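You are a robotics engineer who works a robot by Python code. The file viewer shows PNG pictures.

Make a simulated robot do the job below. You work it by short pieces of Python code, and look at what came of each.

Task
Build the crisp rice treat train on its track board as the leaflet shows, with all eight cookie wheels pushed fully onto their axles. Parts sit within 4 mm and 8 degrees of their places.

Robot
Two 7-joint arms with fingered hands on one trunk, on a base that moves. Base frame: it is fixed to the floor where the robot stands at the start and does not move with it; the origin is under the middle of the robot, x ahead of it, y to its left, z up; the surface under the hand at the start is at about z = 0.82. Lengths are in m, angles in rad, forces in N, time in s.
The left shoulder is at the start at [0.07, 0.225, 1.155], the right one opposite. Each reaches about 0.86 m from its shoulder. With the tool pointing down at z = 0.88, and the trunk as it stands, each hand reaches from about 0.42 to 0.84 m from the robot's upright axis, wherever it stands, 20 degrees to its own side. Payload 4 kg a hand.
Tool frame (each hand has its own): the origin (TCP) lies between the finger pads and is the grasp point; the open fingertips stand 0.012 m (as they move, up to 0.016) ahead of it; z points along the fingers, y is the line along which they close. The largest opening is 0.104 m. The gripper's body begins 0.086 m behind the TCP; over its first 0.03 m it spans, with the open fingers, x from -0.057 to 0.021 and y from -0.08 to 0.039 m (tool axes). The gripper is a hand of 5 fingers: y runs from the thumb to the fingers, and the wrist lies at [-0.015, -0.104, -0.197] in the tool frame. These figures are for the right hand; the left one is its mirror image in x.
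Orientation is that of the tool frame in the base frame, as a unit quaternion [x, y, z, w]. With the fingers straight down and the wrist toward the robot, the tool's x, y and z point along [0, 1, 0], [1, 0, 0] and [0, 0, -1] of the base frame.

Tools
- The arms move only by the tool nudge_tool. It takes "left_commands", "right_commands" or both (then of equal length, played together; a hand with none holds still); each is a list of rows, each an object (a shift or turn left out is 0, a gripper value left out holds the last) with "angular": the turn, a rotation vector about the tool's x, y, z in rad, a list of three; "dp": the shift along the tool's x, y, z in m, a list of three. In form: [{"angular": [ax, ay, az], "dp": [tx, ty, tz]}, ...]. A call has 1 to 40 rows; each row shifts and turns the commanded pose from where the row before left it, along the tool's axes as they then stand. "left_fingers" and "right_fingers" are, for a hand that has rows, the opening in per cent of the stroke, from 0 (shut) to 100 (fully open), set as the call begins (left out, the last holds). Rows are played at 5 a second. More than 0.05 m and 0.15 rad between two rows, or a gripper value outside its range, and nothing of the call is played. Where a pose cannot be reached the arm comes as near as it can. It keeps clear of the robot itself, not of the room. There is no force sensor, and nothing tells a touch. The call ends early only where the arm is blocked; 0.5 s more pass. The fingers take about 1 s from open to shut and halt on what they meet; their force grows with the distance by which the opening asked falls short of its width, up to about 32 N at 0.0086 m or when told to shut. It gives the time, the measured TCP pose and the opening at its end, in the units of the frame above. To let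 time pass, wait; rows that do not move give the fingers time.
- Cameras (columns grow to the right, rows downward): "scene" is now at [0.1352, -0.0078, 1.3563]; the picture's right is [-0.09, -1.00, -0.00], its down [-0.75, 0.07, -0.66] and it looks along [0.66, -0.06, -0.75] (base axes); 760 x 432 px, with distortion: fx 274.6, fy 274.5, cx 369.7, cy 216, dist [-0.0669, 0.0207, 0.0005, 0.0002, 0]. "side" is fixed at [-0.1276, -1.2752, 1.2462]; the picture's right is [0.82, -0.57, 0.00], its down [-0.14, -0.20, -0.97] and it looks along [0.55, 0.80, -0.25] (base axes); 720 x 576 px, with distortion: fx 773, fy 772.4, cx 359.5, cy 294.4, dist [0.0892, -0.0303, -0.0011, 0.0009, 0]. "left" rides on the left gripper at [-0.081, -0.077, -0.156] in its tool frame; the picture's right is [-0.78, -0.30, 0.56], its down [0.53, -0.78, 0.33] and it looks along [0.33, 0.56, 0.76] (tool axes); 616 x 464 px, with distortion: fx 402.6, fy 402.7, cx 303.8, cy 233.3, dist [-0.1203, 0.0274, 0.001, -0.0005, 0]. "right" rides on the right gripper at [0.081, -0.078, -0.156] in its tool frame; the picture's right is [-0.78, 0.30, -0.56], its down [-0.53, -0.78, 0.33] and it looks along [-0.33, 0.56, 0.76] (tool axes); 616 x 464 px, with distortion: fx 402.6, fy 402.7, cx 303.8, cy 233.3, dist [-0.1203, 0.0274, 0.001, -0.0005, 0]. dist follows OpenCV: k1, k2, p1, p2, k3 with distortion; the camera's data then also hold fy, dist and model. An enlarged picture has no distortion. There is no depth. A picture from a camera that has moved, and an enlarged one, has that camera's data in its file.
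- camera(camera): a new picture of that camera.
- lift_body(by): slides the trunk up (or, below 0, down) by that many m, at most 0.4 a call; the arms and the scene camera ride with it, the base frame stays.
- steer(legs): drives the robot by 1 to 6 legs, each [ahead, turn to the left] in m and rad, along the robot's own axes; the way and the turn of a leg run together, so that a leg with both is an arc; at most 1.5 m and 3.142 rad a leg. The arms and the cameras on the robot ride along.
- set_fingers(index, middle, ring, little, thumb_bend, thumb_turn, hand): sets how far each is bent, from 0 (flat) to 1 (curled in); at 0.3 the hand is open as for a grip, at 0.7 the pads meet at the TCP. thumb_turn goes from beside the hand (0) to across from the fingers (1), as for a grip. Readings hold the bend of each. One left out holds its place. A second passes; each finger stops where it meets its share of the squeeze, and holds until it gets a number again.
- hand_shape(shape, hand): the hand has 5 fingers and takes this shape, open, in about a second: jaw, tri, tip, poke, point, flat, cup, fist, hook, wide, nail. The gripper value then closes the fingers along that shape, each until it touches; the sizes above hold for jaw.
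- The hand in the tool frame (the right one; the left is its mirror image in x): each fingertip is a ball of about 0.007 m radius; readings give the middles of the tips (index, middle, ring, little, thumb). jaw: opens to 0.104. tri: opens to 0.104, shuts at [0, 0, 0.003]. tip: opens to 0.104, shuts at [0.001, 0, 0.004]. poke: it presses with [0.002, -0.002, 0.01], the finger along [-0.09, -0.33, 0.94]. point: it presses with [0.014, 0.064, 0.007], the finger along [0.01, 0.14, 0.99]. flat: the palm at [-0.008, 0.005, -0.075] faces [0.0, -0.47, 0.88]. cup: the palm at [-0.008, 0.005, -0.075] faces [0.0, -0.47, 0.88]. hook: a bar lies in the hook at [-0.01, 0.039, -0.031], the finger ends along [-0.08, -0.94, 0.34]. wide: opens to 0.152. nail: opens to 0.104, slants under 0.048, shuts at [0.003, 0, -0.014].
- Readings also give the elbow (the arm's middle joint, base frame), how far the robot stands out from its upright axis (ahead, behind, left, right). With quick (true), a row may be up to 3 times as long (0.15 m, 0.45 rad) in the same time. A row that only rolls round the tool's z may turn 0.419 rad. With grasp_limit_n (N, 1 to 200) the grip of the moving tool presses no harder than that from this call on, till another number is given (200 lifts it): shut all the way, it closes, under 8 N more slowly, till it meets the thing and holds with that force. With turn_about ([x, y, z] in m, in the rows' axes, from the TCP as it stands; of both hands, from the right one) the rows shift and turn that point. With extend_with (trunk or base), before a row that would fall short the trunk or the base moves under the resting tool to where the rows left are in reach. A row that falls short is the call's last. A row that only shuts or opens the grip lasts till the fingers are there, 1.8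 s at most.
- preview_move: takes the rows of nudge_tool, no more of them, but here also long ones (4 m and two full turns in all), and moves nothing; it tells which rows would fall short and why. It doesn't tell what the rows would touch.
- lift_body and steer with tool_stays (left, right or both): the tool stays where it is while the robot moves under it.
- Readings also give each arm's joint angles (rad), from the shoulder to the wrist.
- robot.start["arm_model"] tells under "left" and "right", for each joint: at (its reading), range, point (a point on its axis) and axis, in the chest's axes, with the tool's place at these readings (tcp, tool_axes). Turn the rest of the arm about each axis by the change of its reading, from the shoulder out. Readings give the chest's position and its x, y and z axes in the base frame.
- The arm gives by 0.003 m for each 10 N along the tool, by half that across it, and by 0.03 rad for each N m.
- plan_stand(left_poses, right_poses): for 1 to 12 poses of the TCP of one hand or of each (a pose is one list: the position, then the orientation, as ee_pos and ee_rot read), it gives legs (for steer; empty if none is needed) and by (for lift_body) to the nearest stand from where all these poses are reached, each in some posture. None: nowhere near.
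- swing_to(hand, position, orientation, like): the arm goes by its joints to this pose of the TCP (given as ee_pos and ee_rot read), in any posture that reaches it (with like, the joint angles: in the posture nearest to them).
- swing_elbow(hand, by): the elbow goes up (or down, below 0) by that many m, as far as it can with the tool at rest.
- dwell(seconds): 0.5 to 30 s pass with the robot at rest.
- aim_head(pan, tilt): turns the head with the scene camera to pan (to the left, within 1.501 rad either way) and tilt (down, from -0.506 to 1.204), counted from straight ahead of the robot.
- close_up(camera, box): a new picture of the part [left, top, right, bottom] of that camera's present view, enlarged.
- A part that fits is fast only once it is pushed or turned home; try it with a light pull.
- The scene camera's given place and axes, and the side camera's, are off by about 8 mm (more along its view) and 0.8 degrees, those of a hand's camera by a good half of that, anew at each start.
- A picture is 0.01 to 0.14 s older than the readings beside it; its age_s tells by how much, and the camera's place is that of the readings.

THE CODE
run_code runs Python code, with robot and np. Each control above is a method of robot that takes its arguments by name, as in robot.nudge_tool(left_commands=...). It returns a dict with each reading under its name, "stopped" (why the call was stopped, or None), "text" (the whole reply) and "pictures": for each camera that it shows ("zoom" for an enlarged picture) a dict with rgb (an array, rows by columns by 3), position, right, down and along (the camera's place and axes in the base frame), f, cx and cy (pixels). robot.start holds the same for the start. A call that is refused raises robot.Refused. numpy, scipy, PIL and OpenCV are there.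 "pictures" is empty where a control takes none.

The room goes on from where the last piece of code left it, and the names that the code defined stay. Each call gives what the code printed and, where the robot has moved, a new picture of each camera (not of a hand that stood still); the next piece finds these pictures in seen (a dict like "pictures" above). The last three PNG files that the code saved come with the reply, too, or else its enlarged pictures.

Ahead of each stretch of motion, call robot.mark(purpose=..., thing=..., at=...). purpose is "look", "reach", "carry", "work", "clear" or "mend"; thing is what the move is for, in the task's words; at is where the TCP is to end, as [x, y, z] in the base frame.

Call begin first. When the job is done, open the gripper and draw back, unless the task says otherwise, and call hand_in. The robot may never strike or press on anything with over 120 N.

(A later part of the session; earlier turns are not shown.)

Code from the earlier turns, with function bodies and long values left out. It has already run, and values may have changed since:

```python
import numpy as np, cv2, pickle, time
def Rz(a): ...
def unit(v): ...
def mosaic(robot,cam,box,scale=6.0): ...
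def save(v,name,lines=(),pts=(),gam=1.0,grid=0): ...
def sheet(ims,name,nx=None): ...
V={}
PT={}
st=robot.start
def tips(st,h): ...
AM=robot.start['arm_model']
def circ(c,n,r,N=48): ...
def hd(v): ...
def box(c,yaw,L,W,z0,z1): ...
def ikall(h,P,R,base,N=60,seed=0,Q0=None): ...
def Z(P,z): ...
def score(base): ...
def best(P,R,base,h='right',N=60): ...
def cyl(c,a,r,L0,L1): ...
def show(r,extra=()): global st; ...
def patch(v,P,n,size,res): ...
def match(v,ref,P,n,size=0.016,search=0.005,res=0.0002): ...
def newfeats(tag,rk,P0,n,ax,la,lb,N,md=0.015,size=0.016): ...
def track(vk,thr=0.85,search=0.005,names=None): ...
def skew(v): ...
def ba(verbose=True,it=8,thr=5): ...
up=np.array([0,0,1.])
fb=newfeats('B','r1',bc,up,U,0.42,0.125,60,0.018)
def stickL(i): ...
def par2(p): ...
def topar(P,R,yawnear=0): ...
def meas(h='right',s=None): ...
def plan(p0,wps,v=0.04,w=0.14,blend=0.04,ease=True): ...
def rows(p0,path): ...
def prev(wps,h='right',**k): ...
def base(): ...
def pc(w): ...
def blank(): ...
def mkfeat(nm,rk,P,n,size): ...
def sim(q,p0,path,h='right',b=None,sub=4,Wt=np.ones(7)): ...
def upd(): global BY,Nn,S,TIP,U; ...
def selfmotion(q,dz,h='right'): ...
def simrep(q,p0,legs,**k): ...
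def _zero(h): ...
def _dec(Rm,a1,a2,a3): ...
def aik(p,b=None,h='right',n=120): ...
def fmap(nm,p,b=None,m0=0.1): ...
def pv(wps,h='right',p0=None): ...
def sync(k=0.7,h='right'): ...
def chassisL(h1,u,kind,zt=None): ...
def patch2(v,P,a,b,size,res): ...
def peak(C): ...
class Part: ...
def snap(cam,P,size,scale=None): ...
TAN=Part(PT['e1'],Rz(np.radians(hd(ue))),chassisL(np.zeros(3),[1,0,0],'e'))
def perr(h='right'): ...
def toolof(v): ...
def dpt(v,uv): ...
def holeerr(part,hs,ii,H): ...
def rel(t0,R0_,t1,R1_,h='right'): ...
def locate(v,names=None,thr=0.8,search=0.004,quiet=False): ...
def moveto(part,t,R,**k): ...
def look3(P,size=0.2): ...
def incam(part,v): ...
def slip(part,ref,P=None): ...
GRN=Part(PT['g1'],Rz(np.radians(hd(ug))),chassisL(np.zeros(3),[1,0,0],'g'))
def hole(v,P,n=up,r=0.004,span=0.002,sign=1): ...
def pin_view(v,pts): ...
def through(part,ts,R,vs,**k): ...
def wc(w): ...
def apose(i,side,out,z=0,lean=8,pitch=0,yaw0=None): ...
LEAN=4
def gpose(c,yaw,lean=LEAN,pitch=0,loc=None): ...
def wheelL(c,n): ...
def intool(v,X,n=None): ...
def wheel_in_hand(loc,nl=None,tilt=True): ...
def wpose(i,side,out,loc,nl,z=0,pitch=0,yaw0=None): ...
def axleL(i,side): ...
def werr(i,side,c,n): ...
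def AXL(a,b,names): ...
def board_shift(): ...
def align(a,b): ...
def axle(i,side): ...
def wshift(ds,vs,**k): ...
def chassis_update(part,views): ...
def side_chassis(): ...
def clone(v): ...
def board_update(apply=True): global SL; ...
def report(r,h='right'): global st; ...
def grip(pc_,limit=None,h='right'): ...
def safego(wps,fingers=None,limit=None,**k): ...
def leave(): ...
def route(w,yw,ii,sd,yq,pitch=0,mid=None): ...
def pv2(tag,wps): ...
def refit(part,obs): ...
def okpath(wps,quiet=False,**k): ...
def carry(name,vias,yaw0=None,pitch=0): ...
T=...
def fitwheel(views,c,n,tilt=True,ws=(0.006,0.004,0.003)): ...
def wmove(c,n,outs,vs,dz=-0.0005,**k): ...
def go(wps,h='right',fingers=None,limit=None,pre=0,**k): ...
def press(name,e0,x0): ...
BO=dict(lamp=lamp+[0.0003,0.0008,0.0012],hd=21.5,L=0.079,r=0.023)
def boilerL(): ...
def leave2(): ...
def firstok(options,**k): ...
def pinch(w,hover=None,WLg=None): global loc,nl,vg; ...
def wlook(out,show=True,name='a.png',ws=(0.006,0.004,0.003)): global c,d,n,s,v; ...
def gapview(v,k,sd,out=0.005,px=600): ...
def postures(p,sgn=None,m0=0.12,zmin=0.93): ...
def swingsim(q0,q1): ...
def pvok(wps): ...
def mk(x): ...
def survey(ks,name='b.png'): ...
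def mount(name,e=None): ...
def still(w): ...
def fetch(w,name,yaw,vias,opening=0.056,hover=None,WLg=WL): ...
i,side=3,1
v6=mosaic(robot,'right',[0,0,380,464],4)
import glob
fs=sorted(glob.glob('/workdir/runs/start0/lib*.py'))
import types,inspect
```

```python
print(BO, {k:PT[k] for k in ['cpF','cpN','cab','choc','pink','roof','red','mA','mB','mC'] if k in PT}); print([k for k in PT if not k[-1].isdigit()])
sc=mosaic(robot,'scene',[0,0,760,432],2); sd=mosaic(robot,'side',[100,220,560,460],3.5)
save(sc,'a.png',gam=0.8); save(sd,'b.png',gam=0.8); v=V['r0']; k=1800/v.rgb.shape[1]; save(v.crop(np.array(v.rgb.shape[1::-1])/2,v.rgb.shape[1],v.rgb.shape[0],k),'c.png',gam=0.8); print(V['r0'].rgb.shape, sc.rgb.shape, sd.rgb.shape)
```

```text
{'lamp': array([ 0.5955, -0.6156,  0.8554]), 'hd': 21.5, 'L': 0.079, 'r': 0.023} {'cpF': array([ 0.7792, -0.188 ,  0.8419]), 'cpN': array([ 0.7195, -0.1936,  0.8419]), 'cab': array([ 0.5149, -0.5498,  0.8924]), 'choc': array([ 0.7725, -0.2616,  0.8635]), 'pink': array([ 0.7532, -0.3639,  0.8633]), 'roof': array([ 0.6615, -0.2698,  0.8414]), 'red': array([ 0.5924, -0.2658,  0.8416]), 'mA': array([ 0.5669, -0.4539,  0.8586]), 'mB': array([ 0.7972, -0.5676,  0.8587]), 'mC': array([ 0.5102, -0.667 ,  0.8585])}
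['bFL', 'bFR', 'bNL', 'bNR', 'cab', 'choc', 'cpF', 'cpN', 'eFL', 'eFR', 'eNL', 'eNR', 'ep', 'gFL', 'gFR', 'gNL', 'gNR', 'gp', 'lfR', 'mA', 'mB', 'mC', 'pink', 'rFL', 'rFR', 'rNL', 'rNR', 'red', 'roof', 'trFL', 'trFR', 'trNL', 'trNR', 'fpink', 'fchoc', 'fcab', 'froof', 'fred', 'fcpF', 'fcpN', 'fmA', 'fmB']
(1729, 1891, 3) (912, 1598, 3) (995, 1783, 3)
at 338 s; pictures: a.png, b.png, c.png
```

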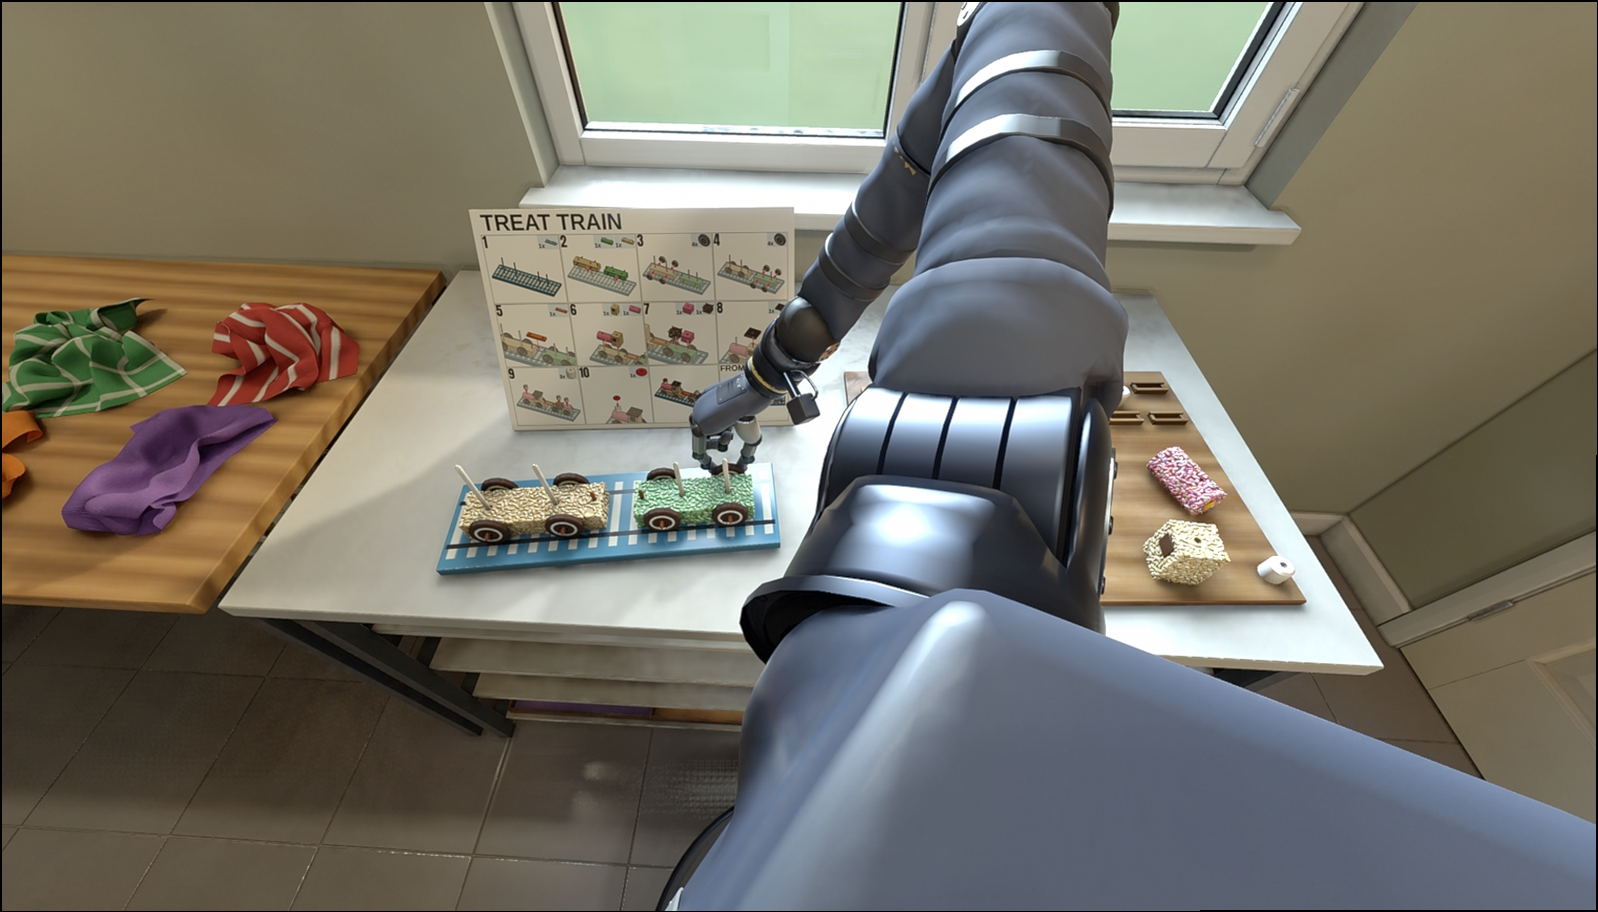

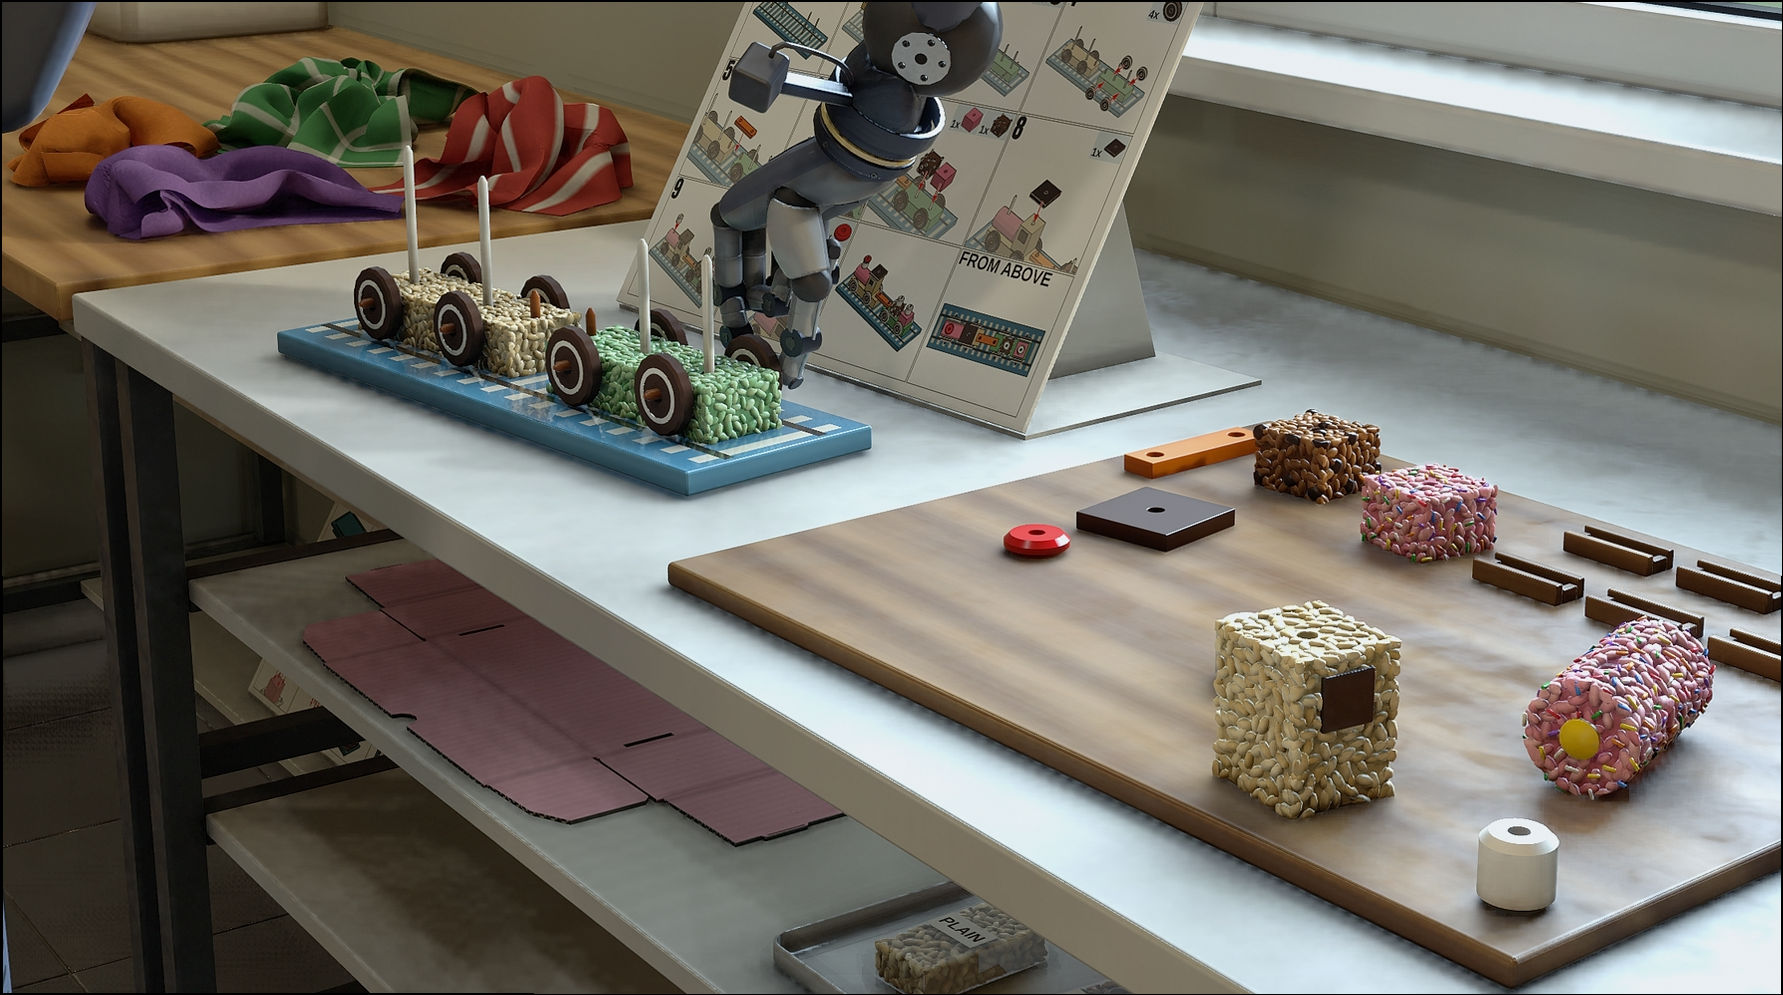

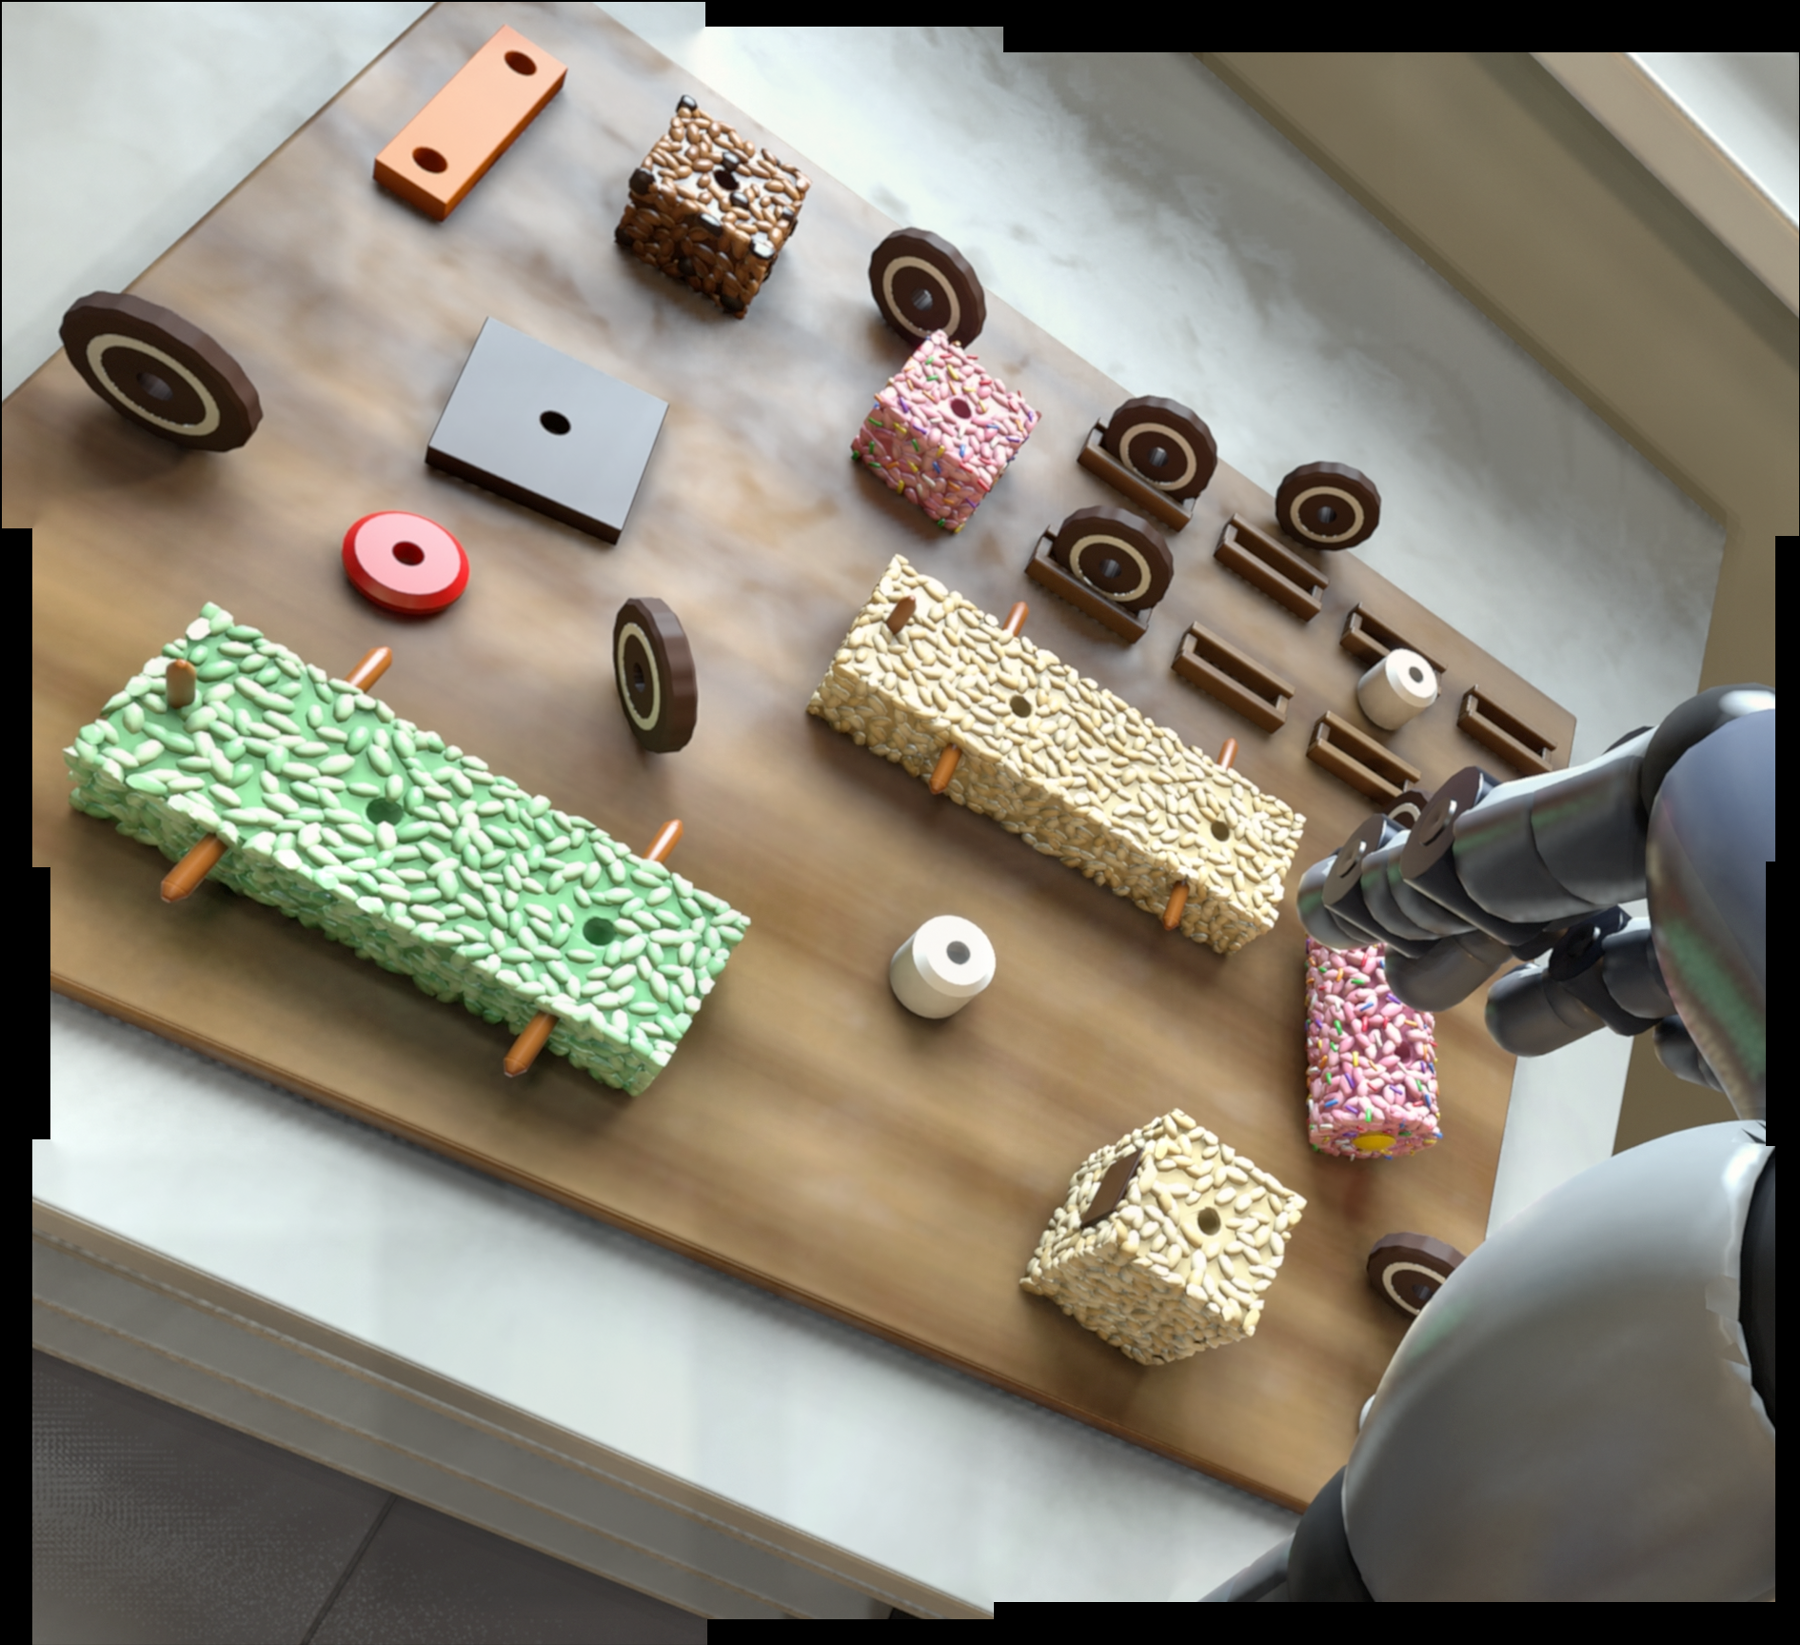

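```python
print('lfR',PT['lfR'],'LEAN',LEAN,'i,side',i,side); print(tips(st,'right'))
P,R=meas(); s=snap('scene',P+[0,0,0.04],0.2); L=[]
for y in np.arange(-0.06,0.061,0.02): L.append(np.array([P+R@[0,y,0.01],P+R@[0,y,-0.09]]))
for z in np.arange(0,-0.091,-0.02): L.append(np.array([P+R@[0,-0.06,z],P+R@[0,0.06,z]]))
a=save(s.around(P+[0,0,0.04],0.16,800),None,lines=L,gam=0.6)
cc=(PT['cpF']+PT['cpN'])/2; cy=hd(PT['cpF']-PT['cpN']); print(cc,cy,np.linalg.norm(PT['cpF']-PT['cpN']))
d=snap('side',cc,0.16); TZ=0.8328
LB=box(cc,cy,0.080,0.020,TZ,cc[2])+[circ(PT[k],up,0.004) for k in('cpF','cpN')]+box(PT['choc'],7.5,0.044,0.044,TZ,0.8628)
b=save(d.around(cc,0.14,800),None,lines=LB,gam=0.8)
c=save(V['r0'].around(cc,0.11,800),None,lines=LB); e=save(V['r7'].around(cc,0.14,800),None,lines=LB)
sheet([a,b,c,e],'a.png',2)
p1=TAN.w([-0.0479,0,0.0174]); p2=GRN.w([-0.0499,0,0.0174]); print(p1,p2,np.linalg.norm(p1-p2),hd(p1-p2))
```

```text
lfR [ 0.7199 -0.0664  0.8319] LEAN 4 i,side 3 1
[[ 0.5978  0.0256  0.8615]
 [ 0.6133  0.0045  0.9115]
 [ 0.6306  0.005   0.918 ]
 [ 0.6436  0.006   0.9245]
 [ 0.6046 -0.0114  0.8625]]
[ 0.7494 -0.1908  0.8419] 5.323830096231517 0.06001762893431362
[0.5355 0.1677 0.8844] [0.5428 0.1086 0.8846] 0.05954563105292867 97.08871719663392
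at 338 s; pictures: a.png
```

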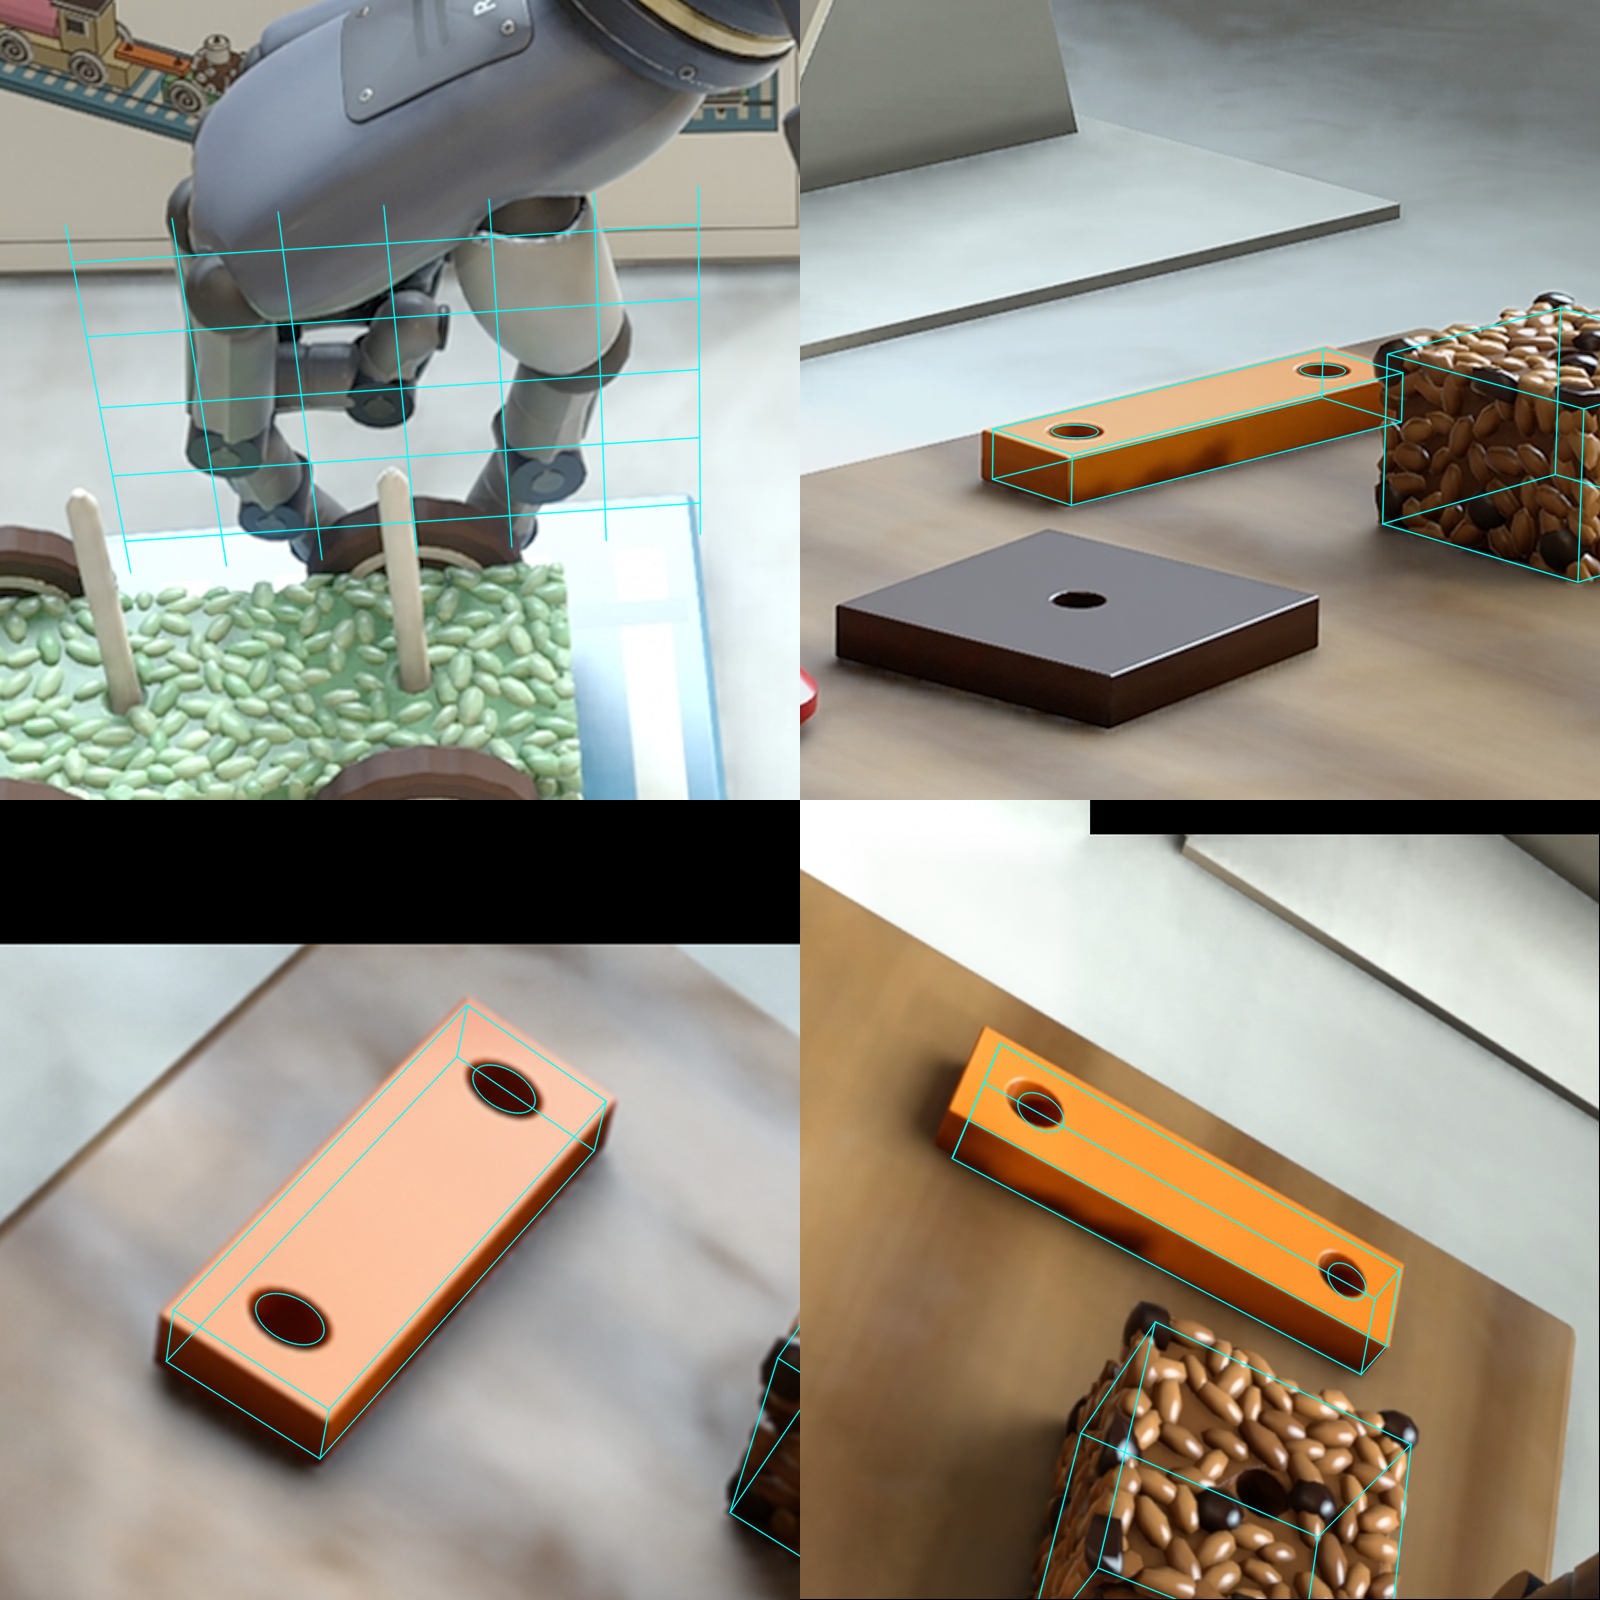

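```python
CPW=box([0,0],0,0.082,0.022,-0.009,0)+[circ(np.array([s_*0.030,0,0]),up,0.0045) for s_ in(-1,1)]
CP=Part(cc,Rz(np.radians(cy)),CPW)
g=gpose(cc,cy+450,0,0,loc=np.array([-0.002,0,0.0015])); print(g)
robot.mark(purpose='reach',thing='orange coupling',at=g[:3])
l2=leave2(); l2[2][2]=0.955
o=l2+[[0.70,-0.13,0.95,*g[3:]],[*g[:2],0.895,*g[3:],0.03]]
print(pvok(o+[g,[*g[:2],0.96,*g[3:]],[0.66,-0.05,0.985,500,0,0],[0.539,0.138,0.985,547,0,0],[0.539,0.138,0.875,547,0,0]]))
safego(o,v=0.045,blend=0.035)
r=robot.hand_shape(shape='tri',hand='right'); report(r); print(r['right_fingertips'])
v=mosaic(robot,'right',[0,60,480,464],3); d=snap('side',cc+[0,0,0.03],0.2)
sheet([save(v.around(cc,0.2,900),None,lines=CP.lines()),save(d.around(cc+[0,0,0.04],0.18,900),None,lines=CP.lines(),gam=0.8)],'a.png')
```

```text
[np.float64(0.7473724878886645), np.float64(-0.19100681557614133), np.float64(0.8433769218272249), np.float64(455.3238300962315), 0, 0]
(8, ' 9: joint 2, 5 at its end (1 is at the s')
t341.0  [ 0.7469 -0.1917  0.8961] err [-0.5 -0.7  1.1] rot 0.5 w 0.0228 q [-0.1  1.9 -1.4  1.4 -2.5 -1.  -2.5] m0.41
t341.9  [ 0.7469 -0.1916  0.8963] err [-0.5 -0.6  1.3] rot 0.3 w 0.0947 q [-0.1  1.9 -1.4  1.4 -2.5 -1.  -2.5] m0.41
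[[0.008, 0.0568, 0.0044], [-0.0087, 0.0506, 0.0053], [-0.0247, -0.0071, -0.0549], [-0.0371, -0.0082, -0.0624], [0.0, -0.0591, 0.0023]]
at 342 s; pictures: scene, right, side, a.png
```

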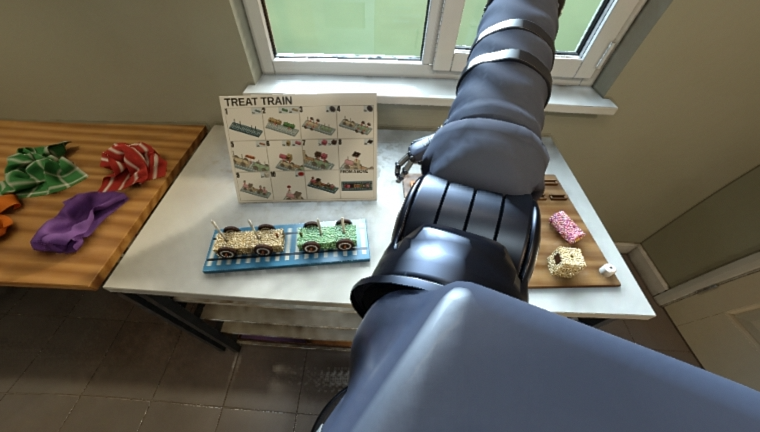

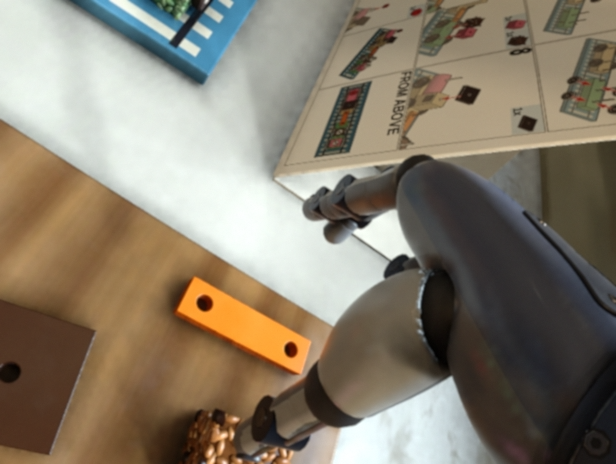

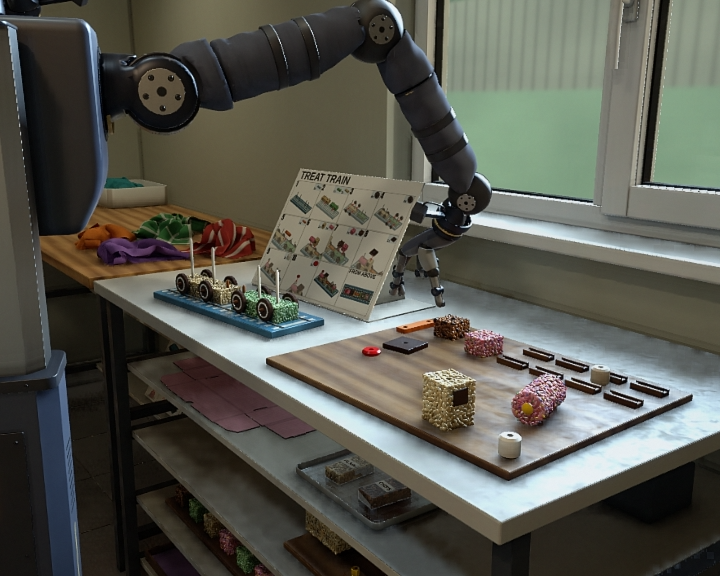

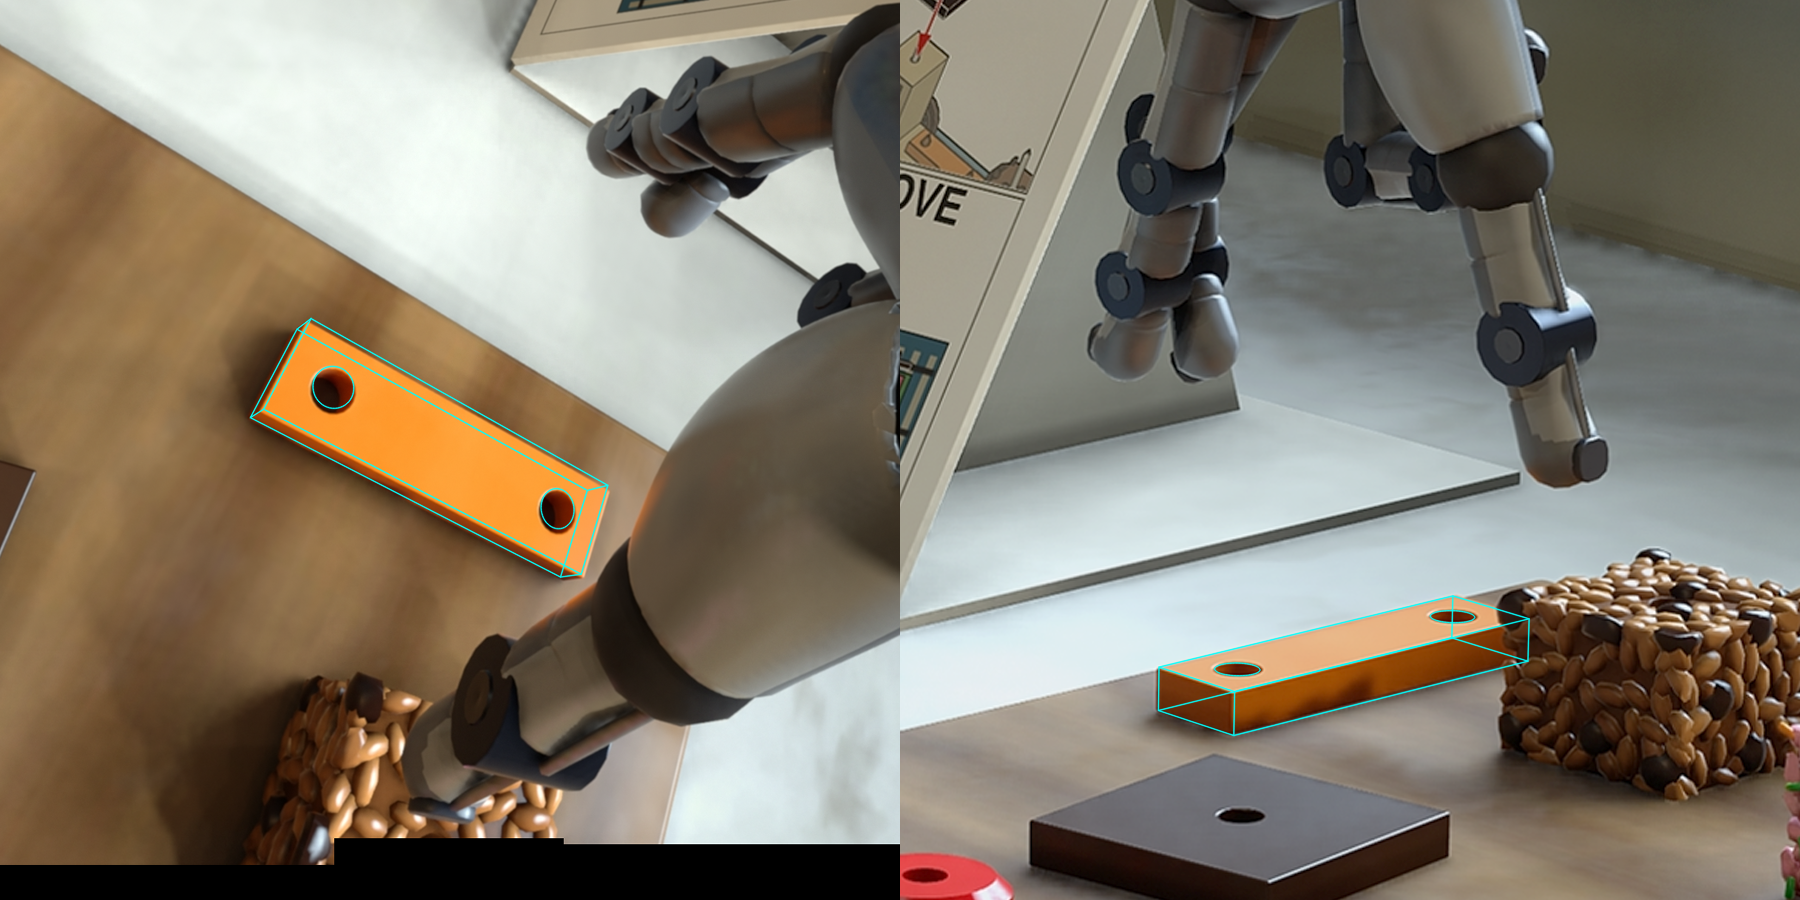

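```python
print(r['right_fingertips'], st['right_fingertips']); print(np.round(AM['right']['range'],2))
pm=(p1+p2)/2
for y in(7,187): fmap('place %d'%y,[*pm[:2],0.879,y,0,0])
for y in(95,275): fmap('pick %d'%y,[*g[:2],0.843,y,0,0])
for y in(367,547):
  for via in([[0.68,-0.10,0.975,455+(y-455)*0.3,0,0]],[[0.72,-0.16,0.96,y,0,0]],[[0.60,0.1,0.98,455,0,0]]):
    for ln in(0,4,-4):
        w=[g,[*g[:2],0.90,*g[3:]]]+via+[[*pm[:2],0.975,y,ln,0],[*pm[:2],0.877,y,ln,0]]
        print(y,via[0][:4],ln,pvok(w))
blank()
```

```text
[[0.008, 0.0568, 0.0044], [-0.0087, 0.0506, 0.0053], [-0.0247, -0.0071, -0.0549], [-0.0371, -0.0082, -0.0624], [0.0, -0.0591, 0.0023]] [[0.008, 0.0568, 0.0044], [-0.0087, 0.0506, 0.0053], [-0.0247, -0.0071, -0.0549], [-0.0371, -0.0082, -0.0624], [0.0, -0.0591, 0.0023]]
[[-1.15  2.97]
 [-0.4   2.57]
 [-2.57  2.57]
 [ 0.03  2.51]
 [-2.86  2.86]
 [-2.01  2.01]
 [-3.    3.  ]]
place 7:
      lo+ psi 59..104 best 72 m0.40 ez1.23 q[ 1.5 1.1 -2.1 2.1 -2.4 1.5 -0.8]
      lo- psi 59..126 best 72 m0.40 ez1.23 q[ 1.5 1.1 -2.1 2.1 0.7 -1.5 2.4]
place 187:
      lo+ psi -84..-42 best -57 m0.29 ez1.26 q[ 1.6 -0.1 2.2 1.5 1.3 1.6 -0.1]
      lo+ psi 54..126 best 74 m0.71 ez1.21 q[ 1.3 1.1 -1.8 1.5 -1.  1.3 1.2]
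      lo- psi 54..126 best 74 m0.69 ez1.21 q[ 1.3 1.1 -1.8 1.5 2.2 -1.3 -1.9]
pick 95:
      HI+ psi -21..131 best 11 m0.78 ez1.30 q[ 0.2 1.8 -1.6 1.3 0.5 0.9 0.7]
      HI- psi -21..18 best 0 m0.46 ez1.30 q[-0.3 1.8 -1.2 1.3 -2.4 -0.9 -2.5]
      HI- psi 50..131 best 92 m0.32 ez1.13 q[ 2.2 2.3 -2.2 1.3 2. -1.1 -1.5]
      lo+ psi -96..0 best -9 m0.47 ez1.30 q[2.5 1.3 2.1 1.3 0.9 1. 0.5]
      lo+ psi 90..164 best 122 m0.53 ez1.05 q[-0.6 0.7 1.1 1.3 -1.6 1.5 1.7]
      lo- psi -96..0 best -9 m0.38 ez1.30 q[ 2.5 1.3 2.1 1.3 -2.2 -1. -2.6]
      lo- psi 90..164 best 122 m0.53 ez1.05 q[-0.6 0.7 1.1 1.3 1.5 -1.5 -1.4]
pick 275:
      HI+ psi -3..63 best 38 m0.80 ez1.29 q[-0.3 1.7 -0.6 1.6 -1.7 1.2 -0.4]
      HI- psi -3..63 best 56 m0.27 ez1.24 q[ 1.4 1.7 -2.1 1.6 1.3 -1.4 2.7]
      lo+ psi -150..-33 best -93 m0.62 ez1.13 q[ 1.2 0.2 1.9 1.6 1.4 0.9 -2.1]
      lo+ psi 72..99 best 81 m0.30 ez1.17 q[-0.8 1.2 0.4 1.6 -2.2 1.7 -0.5]
      lo- psi -150..-51 best -93 m0.62 ez1.13 q[ 1.2 0.2 1.9 1.6 -1.8 -0.9 1.1]
      lo- psi 72..99 best 81 m0.30 ez1.17 q[-0.8 1.2 0.4 1.6 1. -1.7 2.6]
367 [0.68, -0.1, 0.975, 428.6] 0 (99, '')
367 [0.68, -0.1, 0.975, 428.6] 4 (99, '')
367 [0.68, -0.1, 0.975, 428.6] -4 (99, '')
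367 [0.72, -0.16, 0.96, 367] 0 (99, '')
367 [0.72, -0.16, 0.96, 367] 4 (99, '')
367 [0.72, -0.16, 0.96, 367] -4 (99, '')
367 [0.6, 0.1, 0.98, 455] 0 (99, '')
367 [0.6, 0.1, 0.98, 455] 4 (99, '')
367 [0.6, 0.1, 0.98, 455] -4 (99, '')
547 [0.68, -0.1, 0.975, 482.6] 0 (3, ' 4: joint 2, 5 at its end (1 is at the s')
547 [0.68, -0.1, 0.975, 482.6] 4 (3, ' 4: joint 2, 5 at its end (1 is at the s')
547 [0.68, -0.1, 0.975, 482.6] -4 (3, ' 4: joint 2, 5 at its end (1 is at the s')
547 [0.72, -0.16, 0.96, 547] 0 (2, ' 3: joint 5, 7 at its end (1 is at the s')
547 [0.72, -0.16, 0.96, 547] 4 (2, ' 3: joint 5, 7 at its end (1 is at the s')
547 [0.72, -0.16, 0.96, 547] -4 (2, ' 3: joint 5, 7 at its end (1 is at the s')
547 [0.6, 0.1, 0.98, 455] 0 (3, ' 4: joint 2, 5 at its end (1 is at the s')
547 [0.6, 0.1, 0.98, 455] 4 (3, ' 4: joint 2, 5 at its end (1 is at the s')
547 [0.6, 0.1, 0.98, 455] -4 (3, ' 4: joint 2, 5 at its end (1 is at the s')
at 342 s; pictures: scene, side, z.png
```

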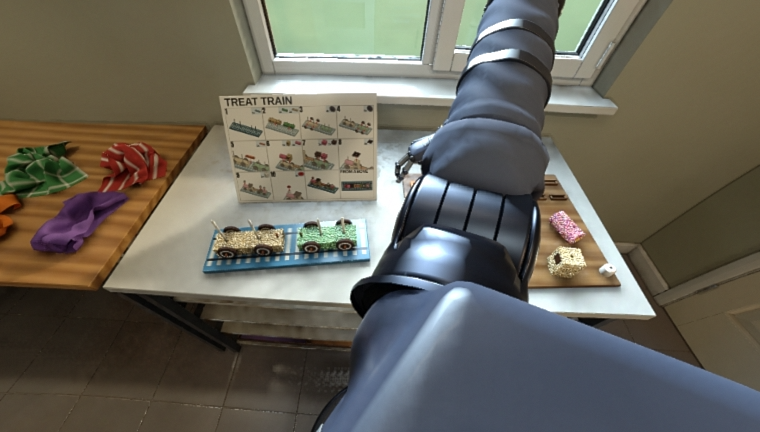

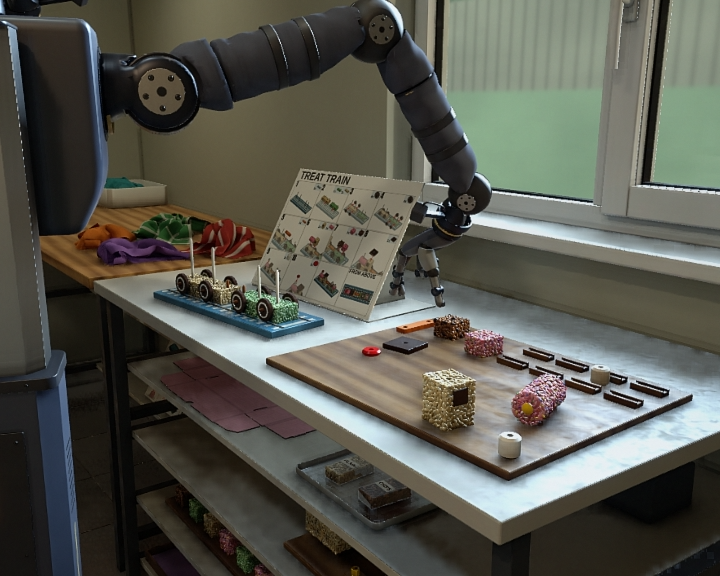

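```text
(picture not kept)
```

```python
safego([[*g[:2],0.868,*g[3:],0.009],[*g[:2],TZ+0.0175,*g[3:],0.009]],fingers=pc(0.033),pre=2)
print(st['right_fingertips']); T=tips(st,'right'); print('tip height over tray mm',np.round((T[:,2]-TZ)*1e3,1))
v=mosaic(robot,'right',[60,130,400,464],3); d=snap('side',cc+[0,0,0.02],0.14)
TL=[circ(t,unit(d.pose()[0]-t),0.007) for t in T[[0,1,4]]]
sheet([save(v.around(cc,0.13,900),None,lines=CP.lines()),save(d.around(cc+[0,0,0.02],0.12,900),None,lines=CP.lines()+TL,gam=0.8)],'a.png')
```

```text
Traceback (most recent call last):
  File "code95", line 1, in <module>
    safego([[*g[:2],0.868,*g[3:],0.009],[*g[:2],TZ+0.0175,*g[3:],0.009]],fingers=pc(0.033),pre=2)
    ~~~~~~^^^^^^^^^^^^^^^^^^^^^^^^^^^^^^^^^^^^^^^^^^^^^^^^^^^^^^^^^^^^^^^^^^^^^^^^^^^^^^^^^^^^^^^
  File "code56", line 18, in safego
    assert okpath(wps,**k),'not in reach'
           ~~~~~~^^^^^^^^^
  File "code63", line 3, in okpath
    path=plan(CMD['right'],wps,**k); stp=max(1,int(np.ceil(len(path)/40))); path=path[::-1][::stp][::-1]
TypeError: plan() got an unexpected keyword argument 'pre'
at 342 s; pictures: none, as the robot has not moved
```

```python
def safego(wps,fingers=None,limit=None,pre=0,**k):
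    assert okpath(wps,**k),'not in reach'
    r=go(wps,fingers=fingers,limit=limit,pre=pre,**k); assert not r['stopped'] and perr()<0.0045,'stopped or off'
safego([[*g[:2],0.868,*g[3:],0.009],[*g[:2],TZ+0.0175,*g[3:],0.009]],fingers=pc(0.033),pre=2)
print(st['right_fingertips']); T=tips(st,'right'); print('tip height over tray mm',np.round((T[:,2]-TZ)*1e3,1))
v=mosaic(robot,'right',[60,130,400,464],3); d=snap('side',cc+[0,0,0.02],0.14)
TL=[circ(t,unit(d.pose()[0]-t),0.007) for t in T[[0,1,4]]]
sheet([save(v.around(cc,0.13,900),None,lines=CP.lines()),save(d.around(cc+[0,0,0.02],0.12,900),None,lines=CP.lines()+TL,gam=0.8)],'a.png')
```

```text
t345.2  [ 0.7472 -0.1911  0.8498] err [-0.2 -0.1 -0.5] rot 0.4 w 0.0328 q [-0.1  1.8 -1.4  1.3 -2.5 -0.9 -2.5] m0.39
[[0.0092, 0.0232, 0.0039], [-0.0086, 0.0233, 0.0043], [-0.0247, -0.0071, -0.0549], [-0.0371, -0.0082, -0.0624], [0.0, -0.024, 0.0035]]
tip height over tray mm [13.3 12.7 71.7 79.1 13.4]
at 345 s; pictures: scene, right, side, a.png
```

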